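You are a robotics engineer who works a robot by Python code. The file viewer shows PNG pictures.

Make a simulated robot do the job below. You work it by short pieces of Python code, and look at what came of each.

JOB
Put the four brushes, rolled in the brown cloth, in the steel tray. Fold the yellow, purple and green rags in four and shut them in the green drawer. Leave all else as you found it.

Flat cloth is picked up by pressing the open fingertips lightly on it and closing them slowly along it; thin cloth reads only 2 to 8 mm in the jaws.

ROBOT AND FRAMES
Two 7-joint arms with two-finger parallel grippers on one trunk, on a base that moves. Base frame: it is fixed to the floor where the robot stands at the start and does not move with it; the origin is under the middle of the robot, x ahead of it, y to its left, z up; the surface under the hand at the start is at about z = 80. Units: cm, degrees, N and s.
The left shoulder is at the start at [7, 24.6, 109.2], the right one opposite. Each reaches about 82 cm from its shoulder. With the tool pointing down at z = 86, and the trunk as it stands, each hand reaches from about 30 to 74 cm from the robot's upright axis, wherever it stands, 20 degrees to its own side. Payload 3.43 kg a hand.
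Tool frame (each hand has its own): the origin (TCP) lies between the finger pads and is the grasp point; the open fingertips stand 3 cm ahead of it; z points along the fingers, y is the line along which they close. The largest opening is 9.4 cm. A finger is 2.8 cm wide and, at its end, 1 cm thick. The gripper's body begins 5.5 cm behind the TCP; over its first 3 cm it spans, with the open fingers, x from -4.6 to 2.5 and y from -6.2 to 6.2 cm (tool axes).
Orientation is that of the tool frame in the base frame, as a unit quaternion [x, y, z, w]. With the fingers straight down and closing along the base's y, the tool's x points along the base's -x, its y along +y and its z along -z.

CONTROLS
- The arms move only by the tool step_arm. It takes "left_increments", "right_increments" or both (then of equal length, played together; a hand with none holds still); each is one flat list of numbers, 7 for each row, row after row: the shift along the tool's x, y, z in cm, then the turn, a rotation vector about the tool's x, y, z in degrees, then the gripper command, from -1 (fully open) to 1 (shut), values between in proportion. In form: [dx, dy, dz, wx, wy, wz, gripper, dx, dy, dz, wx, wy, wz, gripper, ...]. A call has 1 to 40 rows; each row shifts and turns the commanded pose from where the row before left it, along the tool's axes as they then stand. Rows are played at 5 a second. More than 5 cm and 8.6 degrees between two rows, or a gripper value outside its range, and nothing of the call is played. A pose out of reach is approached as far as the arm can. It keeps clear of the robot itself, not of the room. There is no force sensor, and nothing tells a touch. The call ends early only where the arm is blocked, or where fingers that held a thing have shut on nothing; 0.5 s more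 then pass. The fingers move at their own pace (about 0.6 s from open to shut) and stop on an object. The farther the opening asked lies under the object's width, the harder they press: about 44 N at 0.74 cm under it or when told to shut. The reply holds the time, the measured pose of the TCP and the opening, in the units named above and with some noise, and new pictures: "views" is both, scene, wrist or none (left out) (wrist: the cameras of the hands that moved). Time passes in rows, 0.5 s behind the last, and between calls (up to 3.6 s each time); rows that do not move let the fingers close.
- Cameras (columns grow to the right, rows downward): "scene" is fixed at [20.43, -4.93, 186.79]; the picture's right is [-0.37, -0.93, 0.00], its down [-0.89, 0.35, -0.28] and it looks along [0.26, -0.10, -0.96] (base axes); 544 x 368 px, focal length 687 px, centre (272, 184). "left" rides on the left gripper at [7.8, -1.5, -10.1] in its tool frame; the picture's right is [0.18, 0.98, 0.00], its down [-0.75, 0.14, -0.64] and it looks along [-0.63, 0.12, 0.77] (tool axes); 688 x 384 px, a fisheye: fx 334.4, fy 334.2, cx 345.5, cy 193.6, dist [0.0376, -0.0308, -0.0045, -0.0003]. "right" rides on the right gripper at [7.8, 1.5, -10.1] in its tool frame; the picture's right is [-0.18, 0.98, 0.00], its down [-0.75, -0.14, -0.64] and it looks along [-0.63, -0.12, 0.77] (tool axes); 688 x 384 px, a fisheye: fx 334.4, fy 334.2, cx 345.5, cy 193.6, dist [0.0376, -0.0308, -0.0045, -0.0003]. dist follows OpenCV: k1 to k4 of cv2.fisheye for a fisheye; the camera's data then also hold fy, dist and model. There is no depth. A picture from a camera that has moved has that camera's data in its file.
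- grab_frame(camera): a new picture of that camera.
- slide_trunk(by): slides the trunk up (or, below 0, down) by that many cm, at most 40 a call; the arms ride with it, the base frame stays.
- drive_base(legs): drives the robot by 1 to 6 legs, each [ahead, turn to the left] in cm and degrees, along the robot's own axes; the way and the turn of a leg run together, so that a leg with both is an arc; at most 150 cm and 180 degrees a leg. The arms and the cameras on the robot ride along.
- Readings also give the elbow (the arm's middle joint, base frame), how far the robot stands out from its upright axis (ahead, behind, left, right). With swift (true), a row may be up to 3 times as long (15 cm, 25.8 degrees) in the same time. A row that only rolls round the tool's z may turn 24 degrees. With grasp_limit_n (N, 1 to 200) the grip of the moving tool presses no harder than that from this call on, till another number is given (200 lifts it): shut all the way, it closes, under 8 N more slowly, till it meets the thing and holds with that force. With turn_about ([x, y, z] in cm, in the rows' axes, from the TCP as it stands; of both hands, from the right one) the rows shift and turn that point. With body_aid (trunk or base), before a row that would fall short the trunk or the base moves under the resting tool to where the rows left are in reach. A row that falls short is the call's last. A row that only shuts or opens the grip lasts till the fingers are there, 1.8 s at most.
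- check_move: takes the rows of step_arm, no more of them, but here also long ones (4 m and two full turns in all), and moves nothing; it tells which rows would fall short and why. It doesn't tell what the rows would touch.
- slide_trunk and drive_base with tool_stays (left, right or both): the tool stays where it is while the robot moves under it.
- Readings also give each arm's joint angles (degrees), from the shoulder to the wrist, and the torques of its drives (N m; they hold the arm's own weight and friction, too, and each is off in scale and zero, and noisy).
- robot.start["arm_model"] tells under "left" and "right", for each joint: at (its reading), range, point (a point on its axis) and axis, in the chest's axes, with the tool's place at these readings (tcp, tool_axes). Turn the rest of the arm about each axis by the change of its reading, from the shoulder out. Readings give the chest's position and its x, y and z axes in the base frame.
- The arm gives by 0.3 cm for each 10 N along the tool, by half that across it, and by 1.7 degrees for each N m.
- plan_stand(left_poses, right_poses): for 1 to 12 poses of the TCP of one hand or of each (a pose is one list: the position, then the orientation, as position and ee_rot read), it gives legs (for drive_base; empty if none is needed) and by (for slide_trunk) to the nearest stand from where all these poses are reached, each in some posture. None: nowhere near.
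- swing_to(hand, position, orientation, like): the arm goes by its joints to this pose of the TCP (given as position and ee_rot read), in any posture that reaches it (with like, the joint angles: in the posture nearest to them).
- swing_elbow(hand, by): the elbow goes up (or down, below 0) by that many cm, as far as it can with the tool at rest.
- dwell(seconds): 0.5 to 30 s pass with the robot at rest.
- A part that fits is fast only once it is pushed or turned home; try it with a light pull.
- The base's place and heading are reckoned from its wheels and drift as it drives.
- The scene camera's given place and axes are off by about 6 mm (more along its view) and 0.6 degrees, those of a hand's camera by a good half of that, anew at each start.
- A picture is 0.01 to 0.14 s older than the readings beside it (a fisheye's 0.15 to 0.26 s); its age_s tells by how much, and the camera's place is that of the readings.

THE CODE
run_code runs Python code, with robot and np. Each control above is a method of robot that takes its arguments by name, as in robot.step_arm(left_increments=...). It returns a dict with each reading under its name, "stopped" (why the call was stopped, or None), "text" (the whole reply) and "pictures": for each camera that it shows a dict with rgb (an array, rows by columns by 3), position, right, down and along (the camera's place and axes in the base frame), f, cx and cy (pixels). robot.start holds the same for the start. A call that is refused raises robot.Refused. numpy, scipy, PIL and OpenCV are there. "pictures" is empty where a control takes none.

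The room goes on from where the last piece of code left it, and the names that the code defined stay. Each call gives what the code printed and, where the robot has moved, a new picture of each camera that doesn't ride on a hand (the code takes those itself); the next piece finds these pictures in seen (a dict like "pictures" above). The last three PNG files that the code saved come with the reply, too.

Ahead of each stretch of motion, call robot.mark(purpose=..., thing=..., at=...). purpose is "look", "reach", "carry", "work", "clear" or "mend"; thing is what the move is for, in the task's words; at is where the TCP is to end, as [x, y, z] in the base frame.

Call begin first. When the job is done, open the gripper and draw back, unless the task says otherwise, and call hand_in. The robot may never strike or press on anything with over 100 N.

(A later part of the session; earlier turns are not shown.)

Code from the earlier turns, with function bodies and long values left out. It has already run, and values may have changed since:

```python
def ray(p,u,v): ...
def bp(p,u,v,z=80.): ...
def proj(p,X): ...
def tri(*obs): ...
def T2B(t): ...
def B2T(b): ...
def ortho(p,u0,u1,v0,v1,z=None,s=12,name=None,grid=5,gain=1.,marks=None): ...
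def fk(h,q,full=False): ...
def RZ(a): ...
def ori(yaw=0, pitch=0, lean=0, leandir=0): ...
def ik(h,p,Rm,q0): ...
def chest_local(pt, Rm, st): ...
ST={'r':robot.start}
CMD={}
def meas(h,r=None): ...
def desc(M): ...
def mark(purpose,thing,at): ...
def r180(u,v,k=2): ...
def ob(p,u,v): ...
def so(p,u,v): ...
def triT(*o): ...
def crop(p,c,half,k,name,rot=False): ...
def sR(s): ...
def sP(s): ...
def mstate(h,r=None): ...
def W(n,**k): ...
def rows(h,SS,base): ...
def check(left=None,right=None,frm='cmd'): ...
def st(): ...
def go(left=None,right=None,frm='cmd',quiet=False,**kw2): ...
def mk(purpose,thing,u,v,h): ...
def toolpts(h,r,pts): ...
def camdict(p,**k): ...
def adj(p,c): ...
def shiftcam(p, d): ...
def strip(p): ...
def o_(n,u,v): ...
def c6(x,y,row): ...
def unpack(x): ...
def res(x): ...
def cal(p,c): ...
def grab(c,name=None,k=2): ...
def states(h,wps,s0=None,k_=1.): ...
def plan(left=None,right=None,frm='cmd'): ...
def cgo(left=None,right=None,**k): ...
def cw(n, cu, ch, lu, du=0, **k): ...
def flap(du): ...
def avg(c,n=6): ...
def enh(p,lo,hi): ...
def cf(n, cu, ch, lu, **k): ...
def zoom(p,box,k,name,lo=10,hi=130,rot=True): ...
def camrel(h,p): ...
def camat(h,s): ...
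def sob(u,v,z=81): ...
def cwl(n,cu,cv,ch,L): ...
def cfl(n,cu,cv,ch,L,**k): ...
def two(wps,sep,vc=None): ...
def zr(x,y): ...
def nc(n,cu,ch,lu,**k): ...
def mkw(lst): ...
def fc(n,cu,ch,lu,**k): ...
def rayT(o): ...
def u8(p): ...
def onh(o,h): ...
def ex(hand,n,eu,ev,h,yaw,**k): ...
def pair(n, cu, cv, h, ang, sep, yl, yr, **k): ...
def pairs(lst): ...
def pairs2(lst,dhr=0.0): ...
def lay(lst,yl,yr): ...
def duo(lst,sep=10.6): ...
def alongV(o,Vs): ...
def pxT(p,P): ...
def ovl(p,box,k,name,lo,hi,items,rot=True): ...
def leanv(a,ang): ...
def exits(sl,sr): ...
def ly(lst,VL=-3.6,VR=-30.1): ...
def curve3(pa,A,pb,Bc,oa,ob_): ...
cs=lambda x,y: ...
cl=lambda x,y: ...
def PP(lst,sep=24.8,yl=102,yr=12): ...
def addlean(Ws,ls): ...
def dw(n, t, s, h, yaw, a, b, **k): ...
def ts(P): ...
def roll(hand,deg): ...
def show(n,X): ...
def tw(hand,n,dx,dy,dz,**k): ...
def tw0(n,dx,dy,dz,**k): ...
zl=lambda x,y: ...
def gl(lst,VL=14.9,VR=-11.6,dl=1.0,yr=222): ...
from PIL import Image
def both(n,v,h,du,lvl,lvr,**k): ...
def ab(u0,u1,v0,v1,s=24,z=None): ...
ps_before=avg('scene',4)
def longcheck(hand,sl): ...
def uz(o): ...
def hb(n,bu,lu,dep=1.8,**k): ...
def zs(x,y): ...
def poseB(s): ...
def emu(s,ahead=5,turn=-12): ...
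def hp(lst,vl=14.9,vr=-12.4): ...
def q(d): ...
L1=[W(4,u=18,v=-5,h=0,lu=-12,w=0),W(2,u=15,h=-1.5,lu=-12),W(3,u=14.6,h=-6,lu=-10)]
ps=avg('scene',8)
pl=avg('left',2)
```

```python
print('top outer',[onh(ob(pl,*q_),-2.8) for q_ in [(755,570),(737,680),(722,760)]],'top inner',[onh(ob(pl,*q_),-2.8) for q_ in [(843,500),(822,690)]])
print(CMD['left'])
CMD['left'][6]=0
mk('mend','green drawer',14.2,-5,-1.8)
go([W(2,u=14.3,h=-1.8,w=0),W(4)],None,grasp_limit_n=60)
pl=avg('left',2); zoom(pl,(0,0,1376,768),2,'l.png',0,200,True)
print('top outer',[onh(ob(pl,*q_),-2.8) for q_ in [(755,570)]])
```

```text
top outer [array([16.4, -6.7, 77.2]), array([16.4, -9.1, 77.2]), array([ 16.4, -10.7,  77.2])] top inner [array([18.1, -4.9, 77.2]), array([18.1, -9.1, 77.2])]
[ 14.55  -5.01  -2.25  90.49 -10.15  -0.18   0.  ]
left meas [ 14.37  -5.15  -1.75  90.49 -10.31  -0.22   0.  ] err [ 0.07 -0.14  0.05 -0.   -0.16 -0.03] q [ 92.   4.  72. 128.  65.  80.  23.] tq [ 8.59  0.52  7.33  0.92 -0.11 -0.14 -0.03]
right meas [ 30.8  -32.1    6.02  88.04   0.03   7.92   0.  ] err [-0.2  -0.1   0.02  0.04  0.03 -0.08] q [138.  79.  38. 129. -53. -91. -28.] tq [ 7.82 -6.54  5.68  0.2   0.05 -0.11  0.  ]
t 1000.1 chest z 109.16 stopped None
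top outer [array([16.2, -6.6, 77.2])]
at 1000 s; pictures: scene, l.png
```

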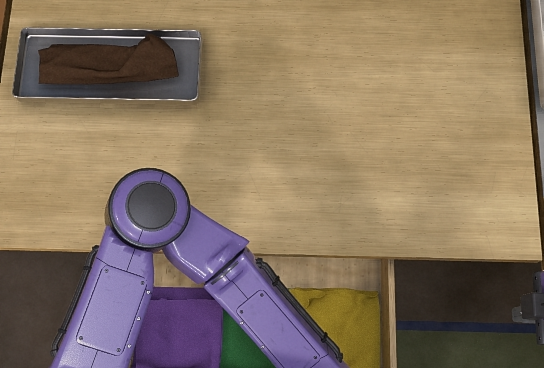

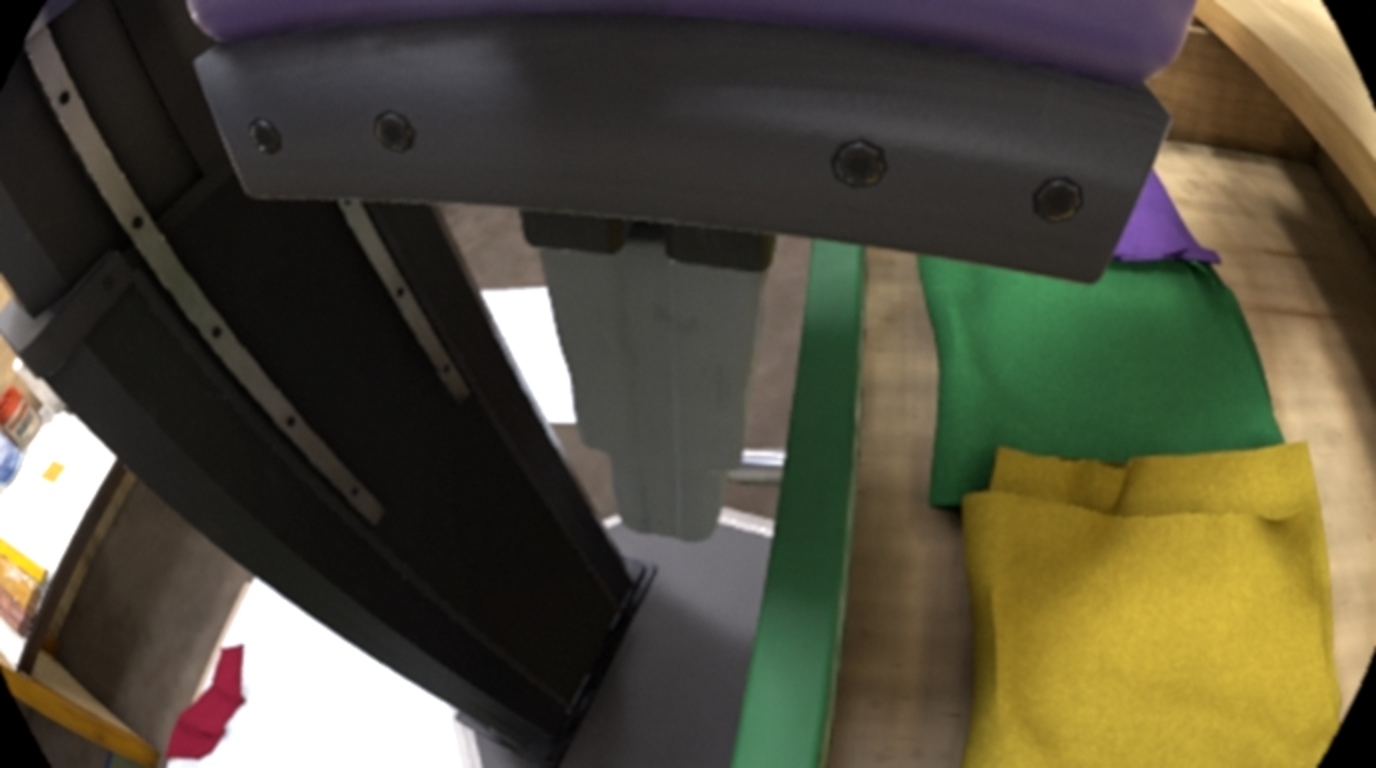

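```python
mk('work','green drawer',39.4,-5,-7.2)
cgo([W(4,u=13.9,v=-5,h=-5.3,yaw=90,lu=-8,lv=0)],None)
if not ST['r']['stopped']:
    cgo([W(2,u=15.5,h=-5.4,lu=-5),W(3,u=20,h=-5.8,lu=4),W(3,u=26,h=-6.3,lu=17),W(4,u=33,h=-6.8,lu=30),W(5,u=39.4,h=-7.2,lu=38)],None)
pl=avg('left',2); zoom(pl,(0,0,1376,768),2,'l.png',0,200,True)
```

```text
check: every row is in reach
left meas [13.92 -5.14 -5.32 90.01 -8.27 -0.42  0.  ] err [ 0.02 -0.14 -0.02  0.01 -0.27 -0.42] q [ 90.   1.  67. 126.  59.  77.  26.] tq [ 8.33  0.2   7.    1.39 -0.16 -0.19  0.  ]
right meas [ 30.79 -32.12   6.02  88.04   0.03   7.92   0.  ] err [-0.21 -0.12  0.02  0.04  0.03 -0.08] q [138.  79.  38. 129. -53. -91. -28.] tq [ 7.75 -6.35  5.66  0.12  0.08 -0.1  -0.03]
t 1001.5 chest z 109.16 stopped None
check: every row is in reach
left meas [39.27 -5.2  -7.26 89.77 37.42 -0.45  0.  ] err [-0.13 -0.2  -0.06 -0.23 -0.58 -0.45] q [106.  -7.  47. 115.  32.  84.  32.] tq [10.99  4.29  4.29 -0.96 -0.61  0.39  0.02]
right meas [ 30.74 -32.13   6.03  88.04   0.03   7.92   0.  ] err [-0.26 -0.13  0.03  0.04  0.03 -0.08] q [138.  79.  38. 129. -53. -91. -28.] tq [ 8.06 -6.57  5.77  0.17  0.07 -0.11 -0.03]
t 1005.3 chest z 109.16 stopped None
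at 1005 s; pictures: scene, l.png
```

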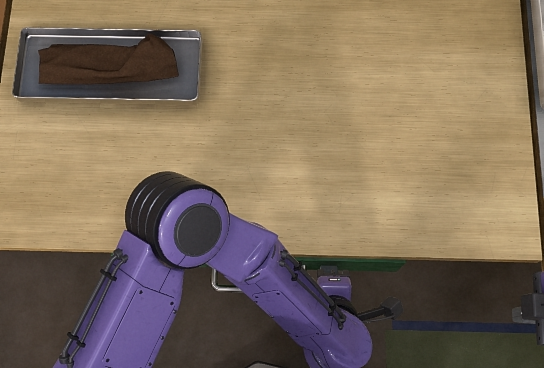

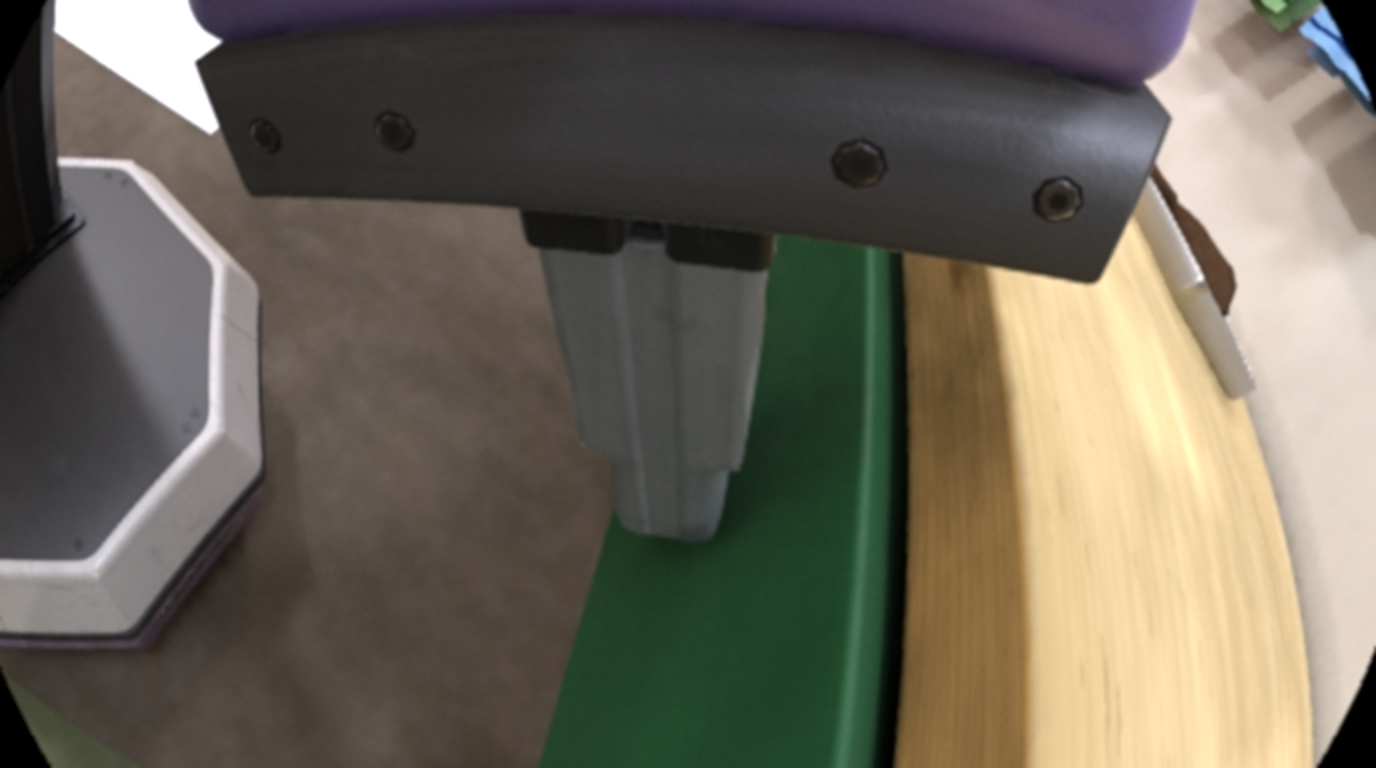

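```python
ps=avg('scene',8)
ortho(enh(ps,0,255),30,46,-20,32,s=24,grid=2,name='o.png',z=72)
g=ps['rgb'].mean(2); gb=ps_before['rgb'].mean(2)
print(np.round(g[276:298,222:230].mean(1)))
```

```text
[ 81.  74.  67.  60.  54.  50.  50.  50.  54.  24.  20.  74. 153. 213.
 143.  47.  51.  52.  52.  52.  52.  52.]
at 1005 s; pictures: o.png
```

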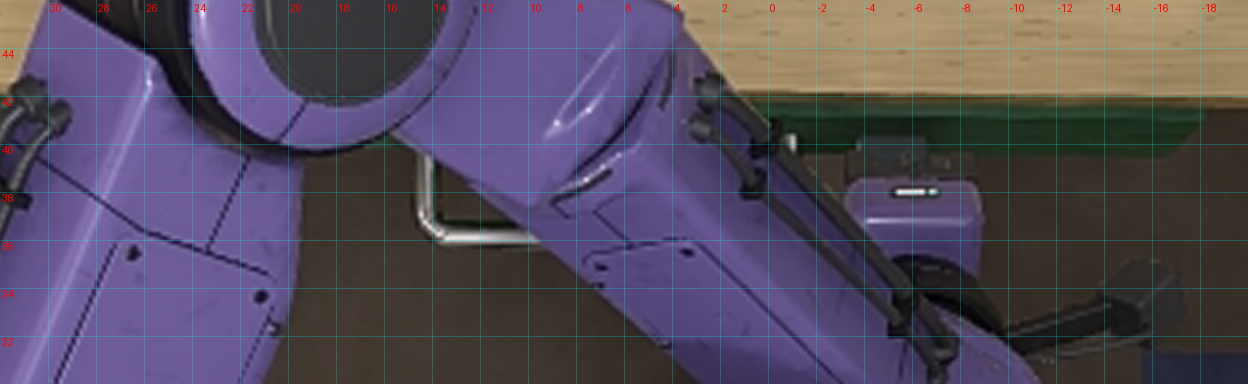

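```python
mk('work','green drawer',41.1,-5,-7.2)
cgo([W(5,u=41.15),W(1)],None)
ps=avg('scene',8)
ortho(enh(ps,0,255),30,46,-20,32,s=24,grid=2,name='o.png',z=72)
g=ps['rgb'].mean(2); print(np.round(g[272:290,222:230].mean(1)))
pl=avg('left',2); zoom(pl,(0,0,1376,768),2,'l.png',0,200,True)
```

```text
check: every row is in reach
left meas [40.68 -5.22 -7.27 89.77 37.33 -0.38  0.  ] err [-0.47 -0.22 -0.07 -0.23 -0.67 -0.38] q [106.  -6.  46. 113.  32.  82.  30.] tq [13.95  6.06  3.62 -3.43 -1.55  1.04  0.06]
right meas [ 30.66 -32.12   6.06  88.04   0.03   7.92   0.  ] err [-0.34 -0.12  0.06  0.04  0.03 -0.08] q [138.  79.  38. 129. -53. -91. -28.] tq [ 7.79 -6.85  5.87 -0.02  0.09 -0.06 -0.01]
t 1006.8 chest z 109.17 stopped None
[101.  87.  76.  73.  58.  27.  63. 107. 154. 170.  90.  57.  50.  52.
  52.  52.  52.  52.]
at 1007 s; pictures: scene, o.png, l.png
```

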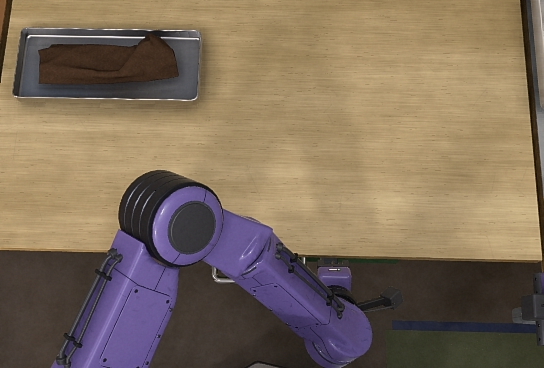

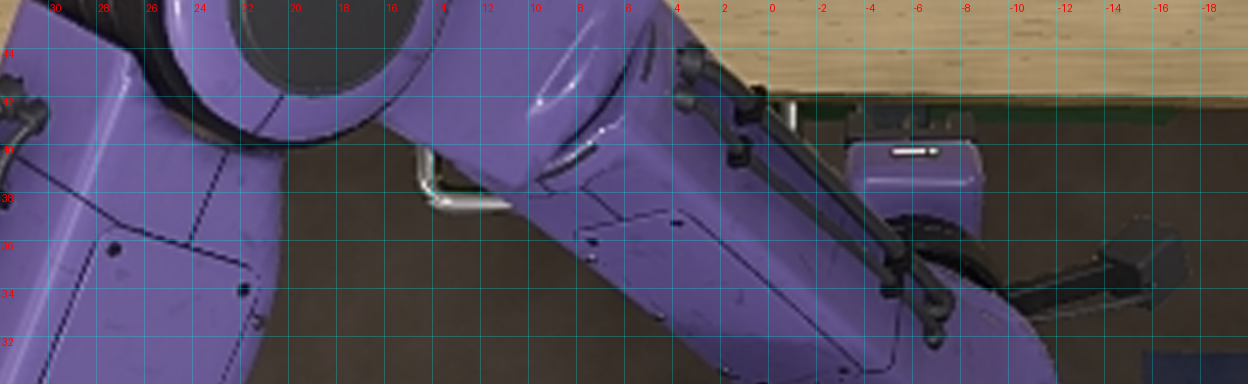

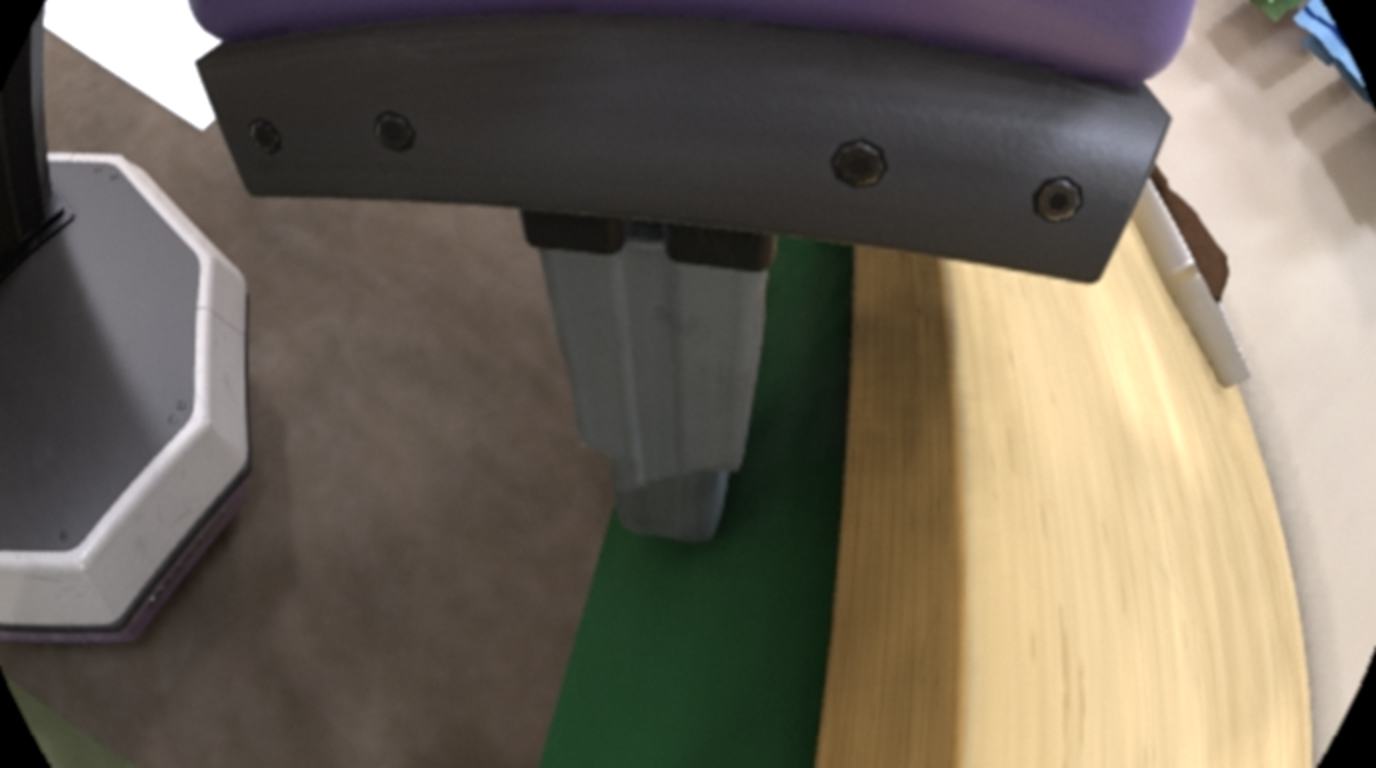

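```python
mk('clear','green drawer',38,28,12)
L=[W(3,u=35,h=-4.5,lu=30),W(4,u=34,v=2,h=5,lu=12,w=4),W(7,u=39,v=26,h=13,lu=0,lv=-8,w=9.4)]
R=[W(5,w=9.4)]
cgo(L,R)
ps=avg('scene',8)
ortho(enh(ps,0,255),30,86,-42,55,s=12,grid=5,name='o.png')
g=ps['rgb'].mean(2); print(np.round(g[272:290,240:280].mean(1)))
zoom(ps,(0,30,440,230),6,'z.png',0,170,False)
pl=avg('left',3); zoom(pl,(0,0,1376,768),2,'l.png',0,220,True)
```

```text
check: every row is in reach
left meas [39.16 25.87 12.74 90.01 -0.47 -8.37  9.36] err [ 0.16 -0.13 -0.26  0.01 -0.47 -0.37] q [147.  98.  46. 138.  59. 120. -75.] tq [ 5.13 -9.84  6.74 -0.12 -0.18 -0.01 -0.02]
right meas [ 30.83 -32.1    6.02  88.04  -0.13   7.89   9.4 ] err [-0.17 -0.1   0.02  0.04 -0.13 -0.11] q [138.  79.  38. 129. -53. -91. -28.] tq [ 8.06 -6.63  5.76  0.26  0.11 -0.12 -0.01]
t 1010.3 chest z 109.16 stopped None
[ 52.  52.  52.  53.  56.  39.  18.  69. 172. 208. 105.  30.  43.  57.
  55.  54.  54.  53.]
at 1010 s; pictures: scene, o.png, z.png, l.png
```

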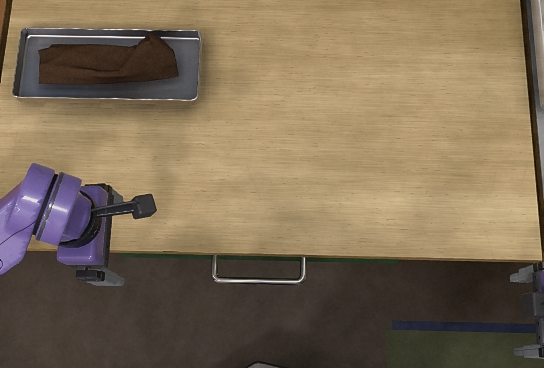

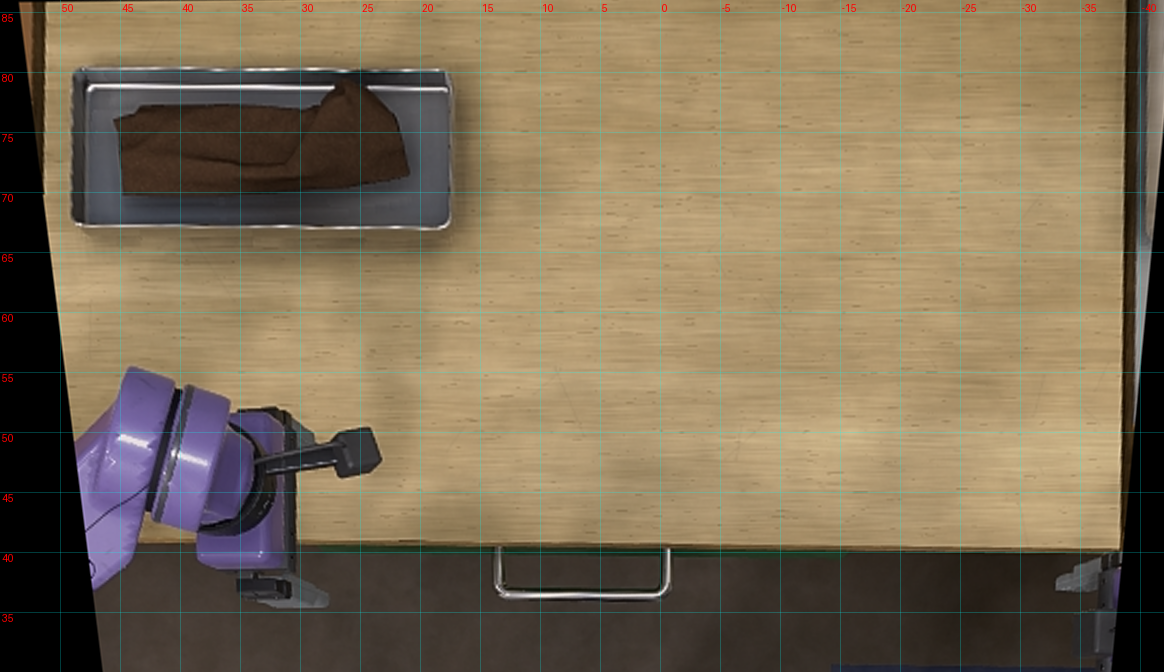

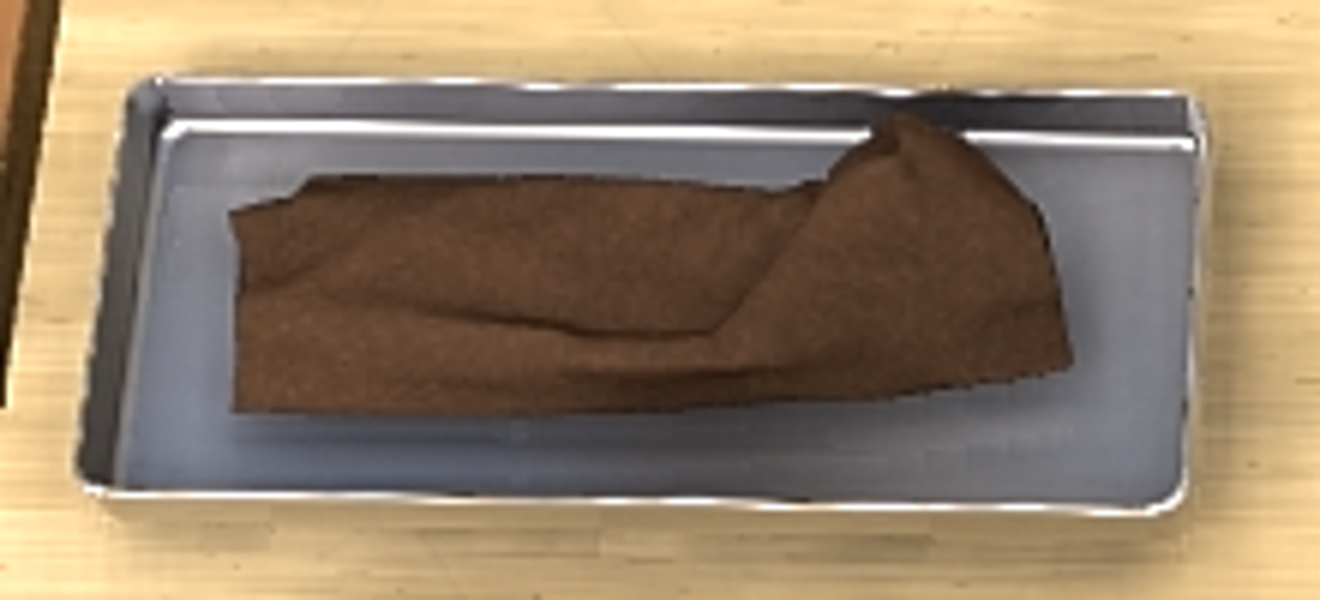

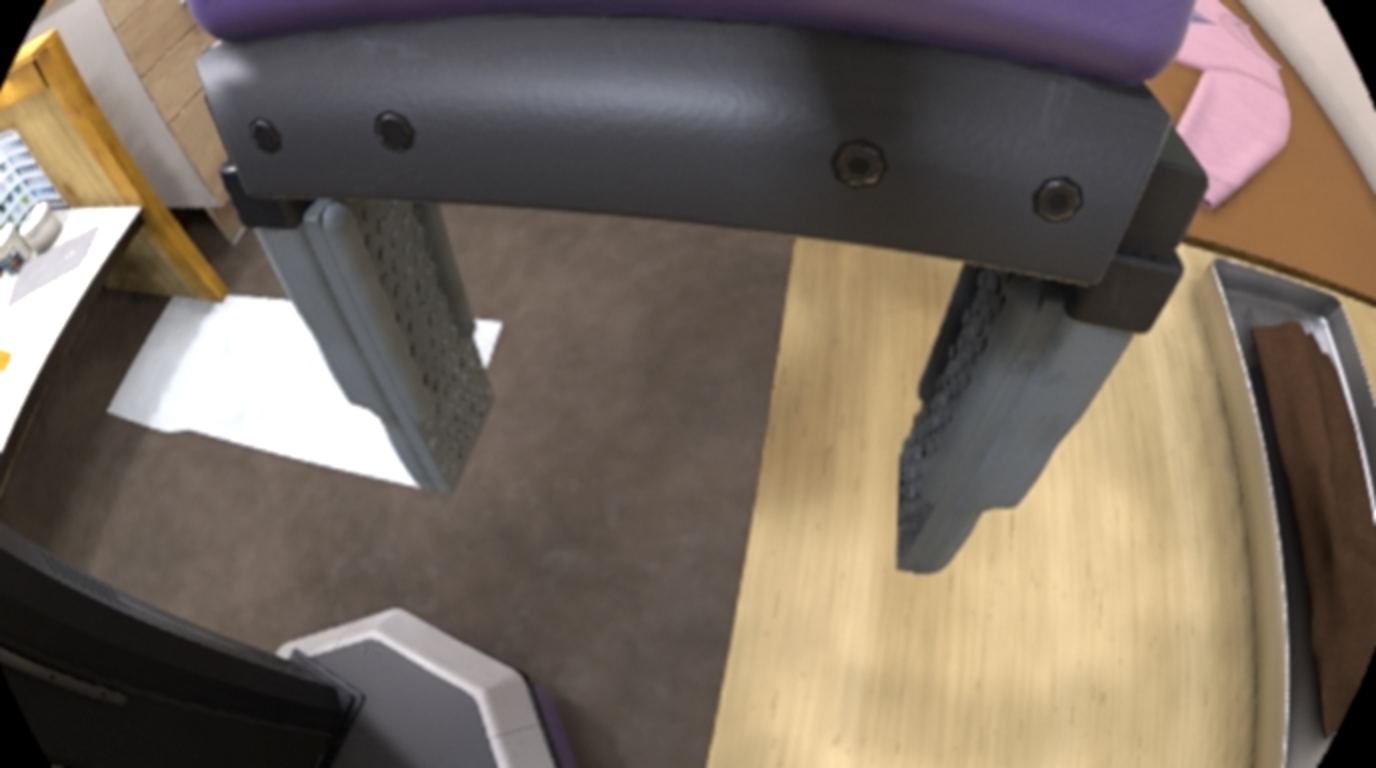

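```python
a=robot.start['pictures']['scene']['rgb']; b=np.clip(ps['rgb'],0,255).astype(np.uint8)
Image.fromarray(np.hstack([a,b])).resize((1632,552),Image.LANCZOS).save('cmp.png')
```

```text
at 1010 s; pictures: cmp.png
```

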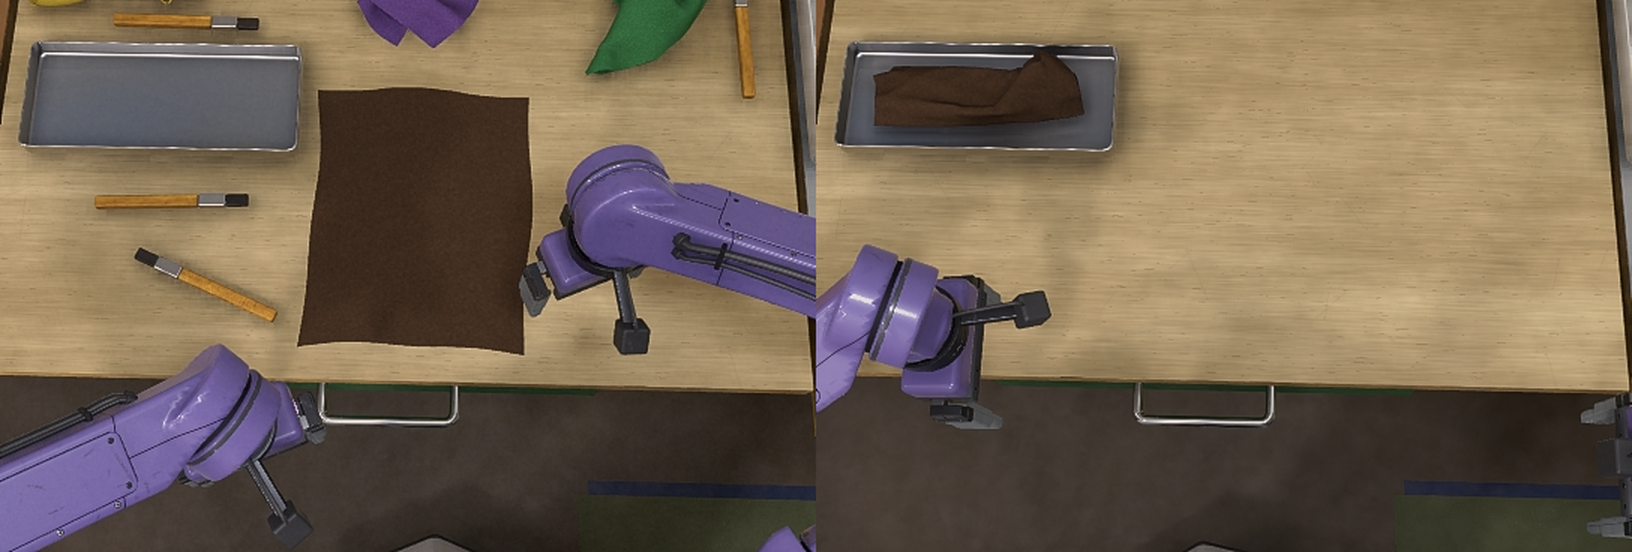

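Request:
hand_in()

```text
Handed in.
```

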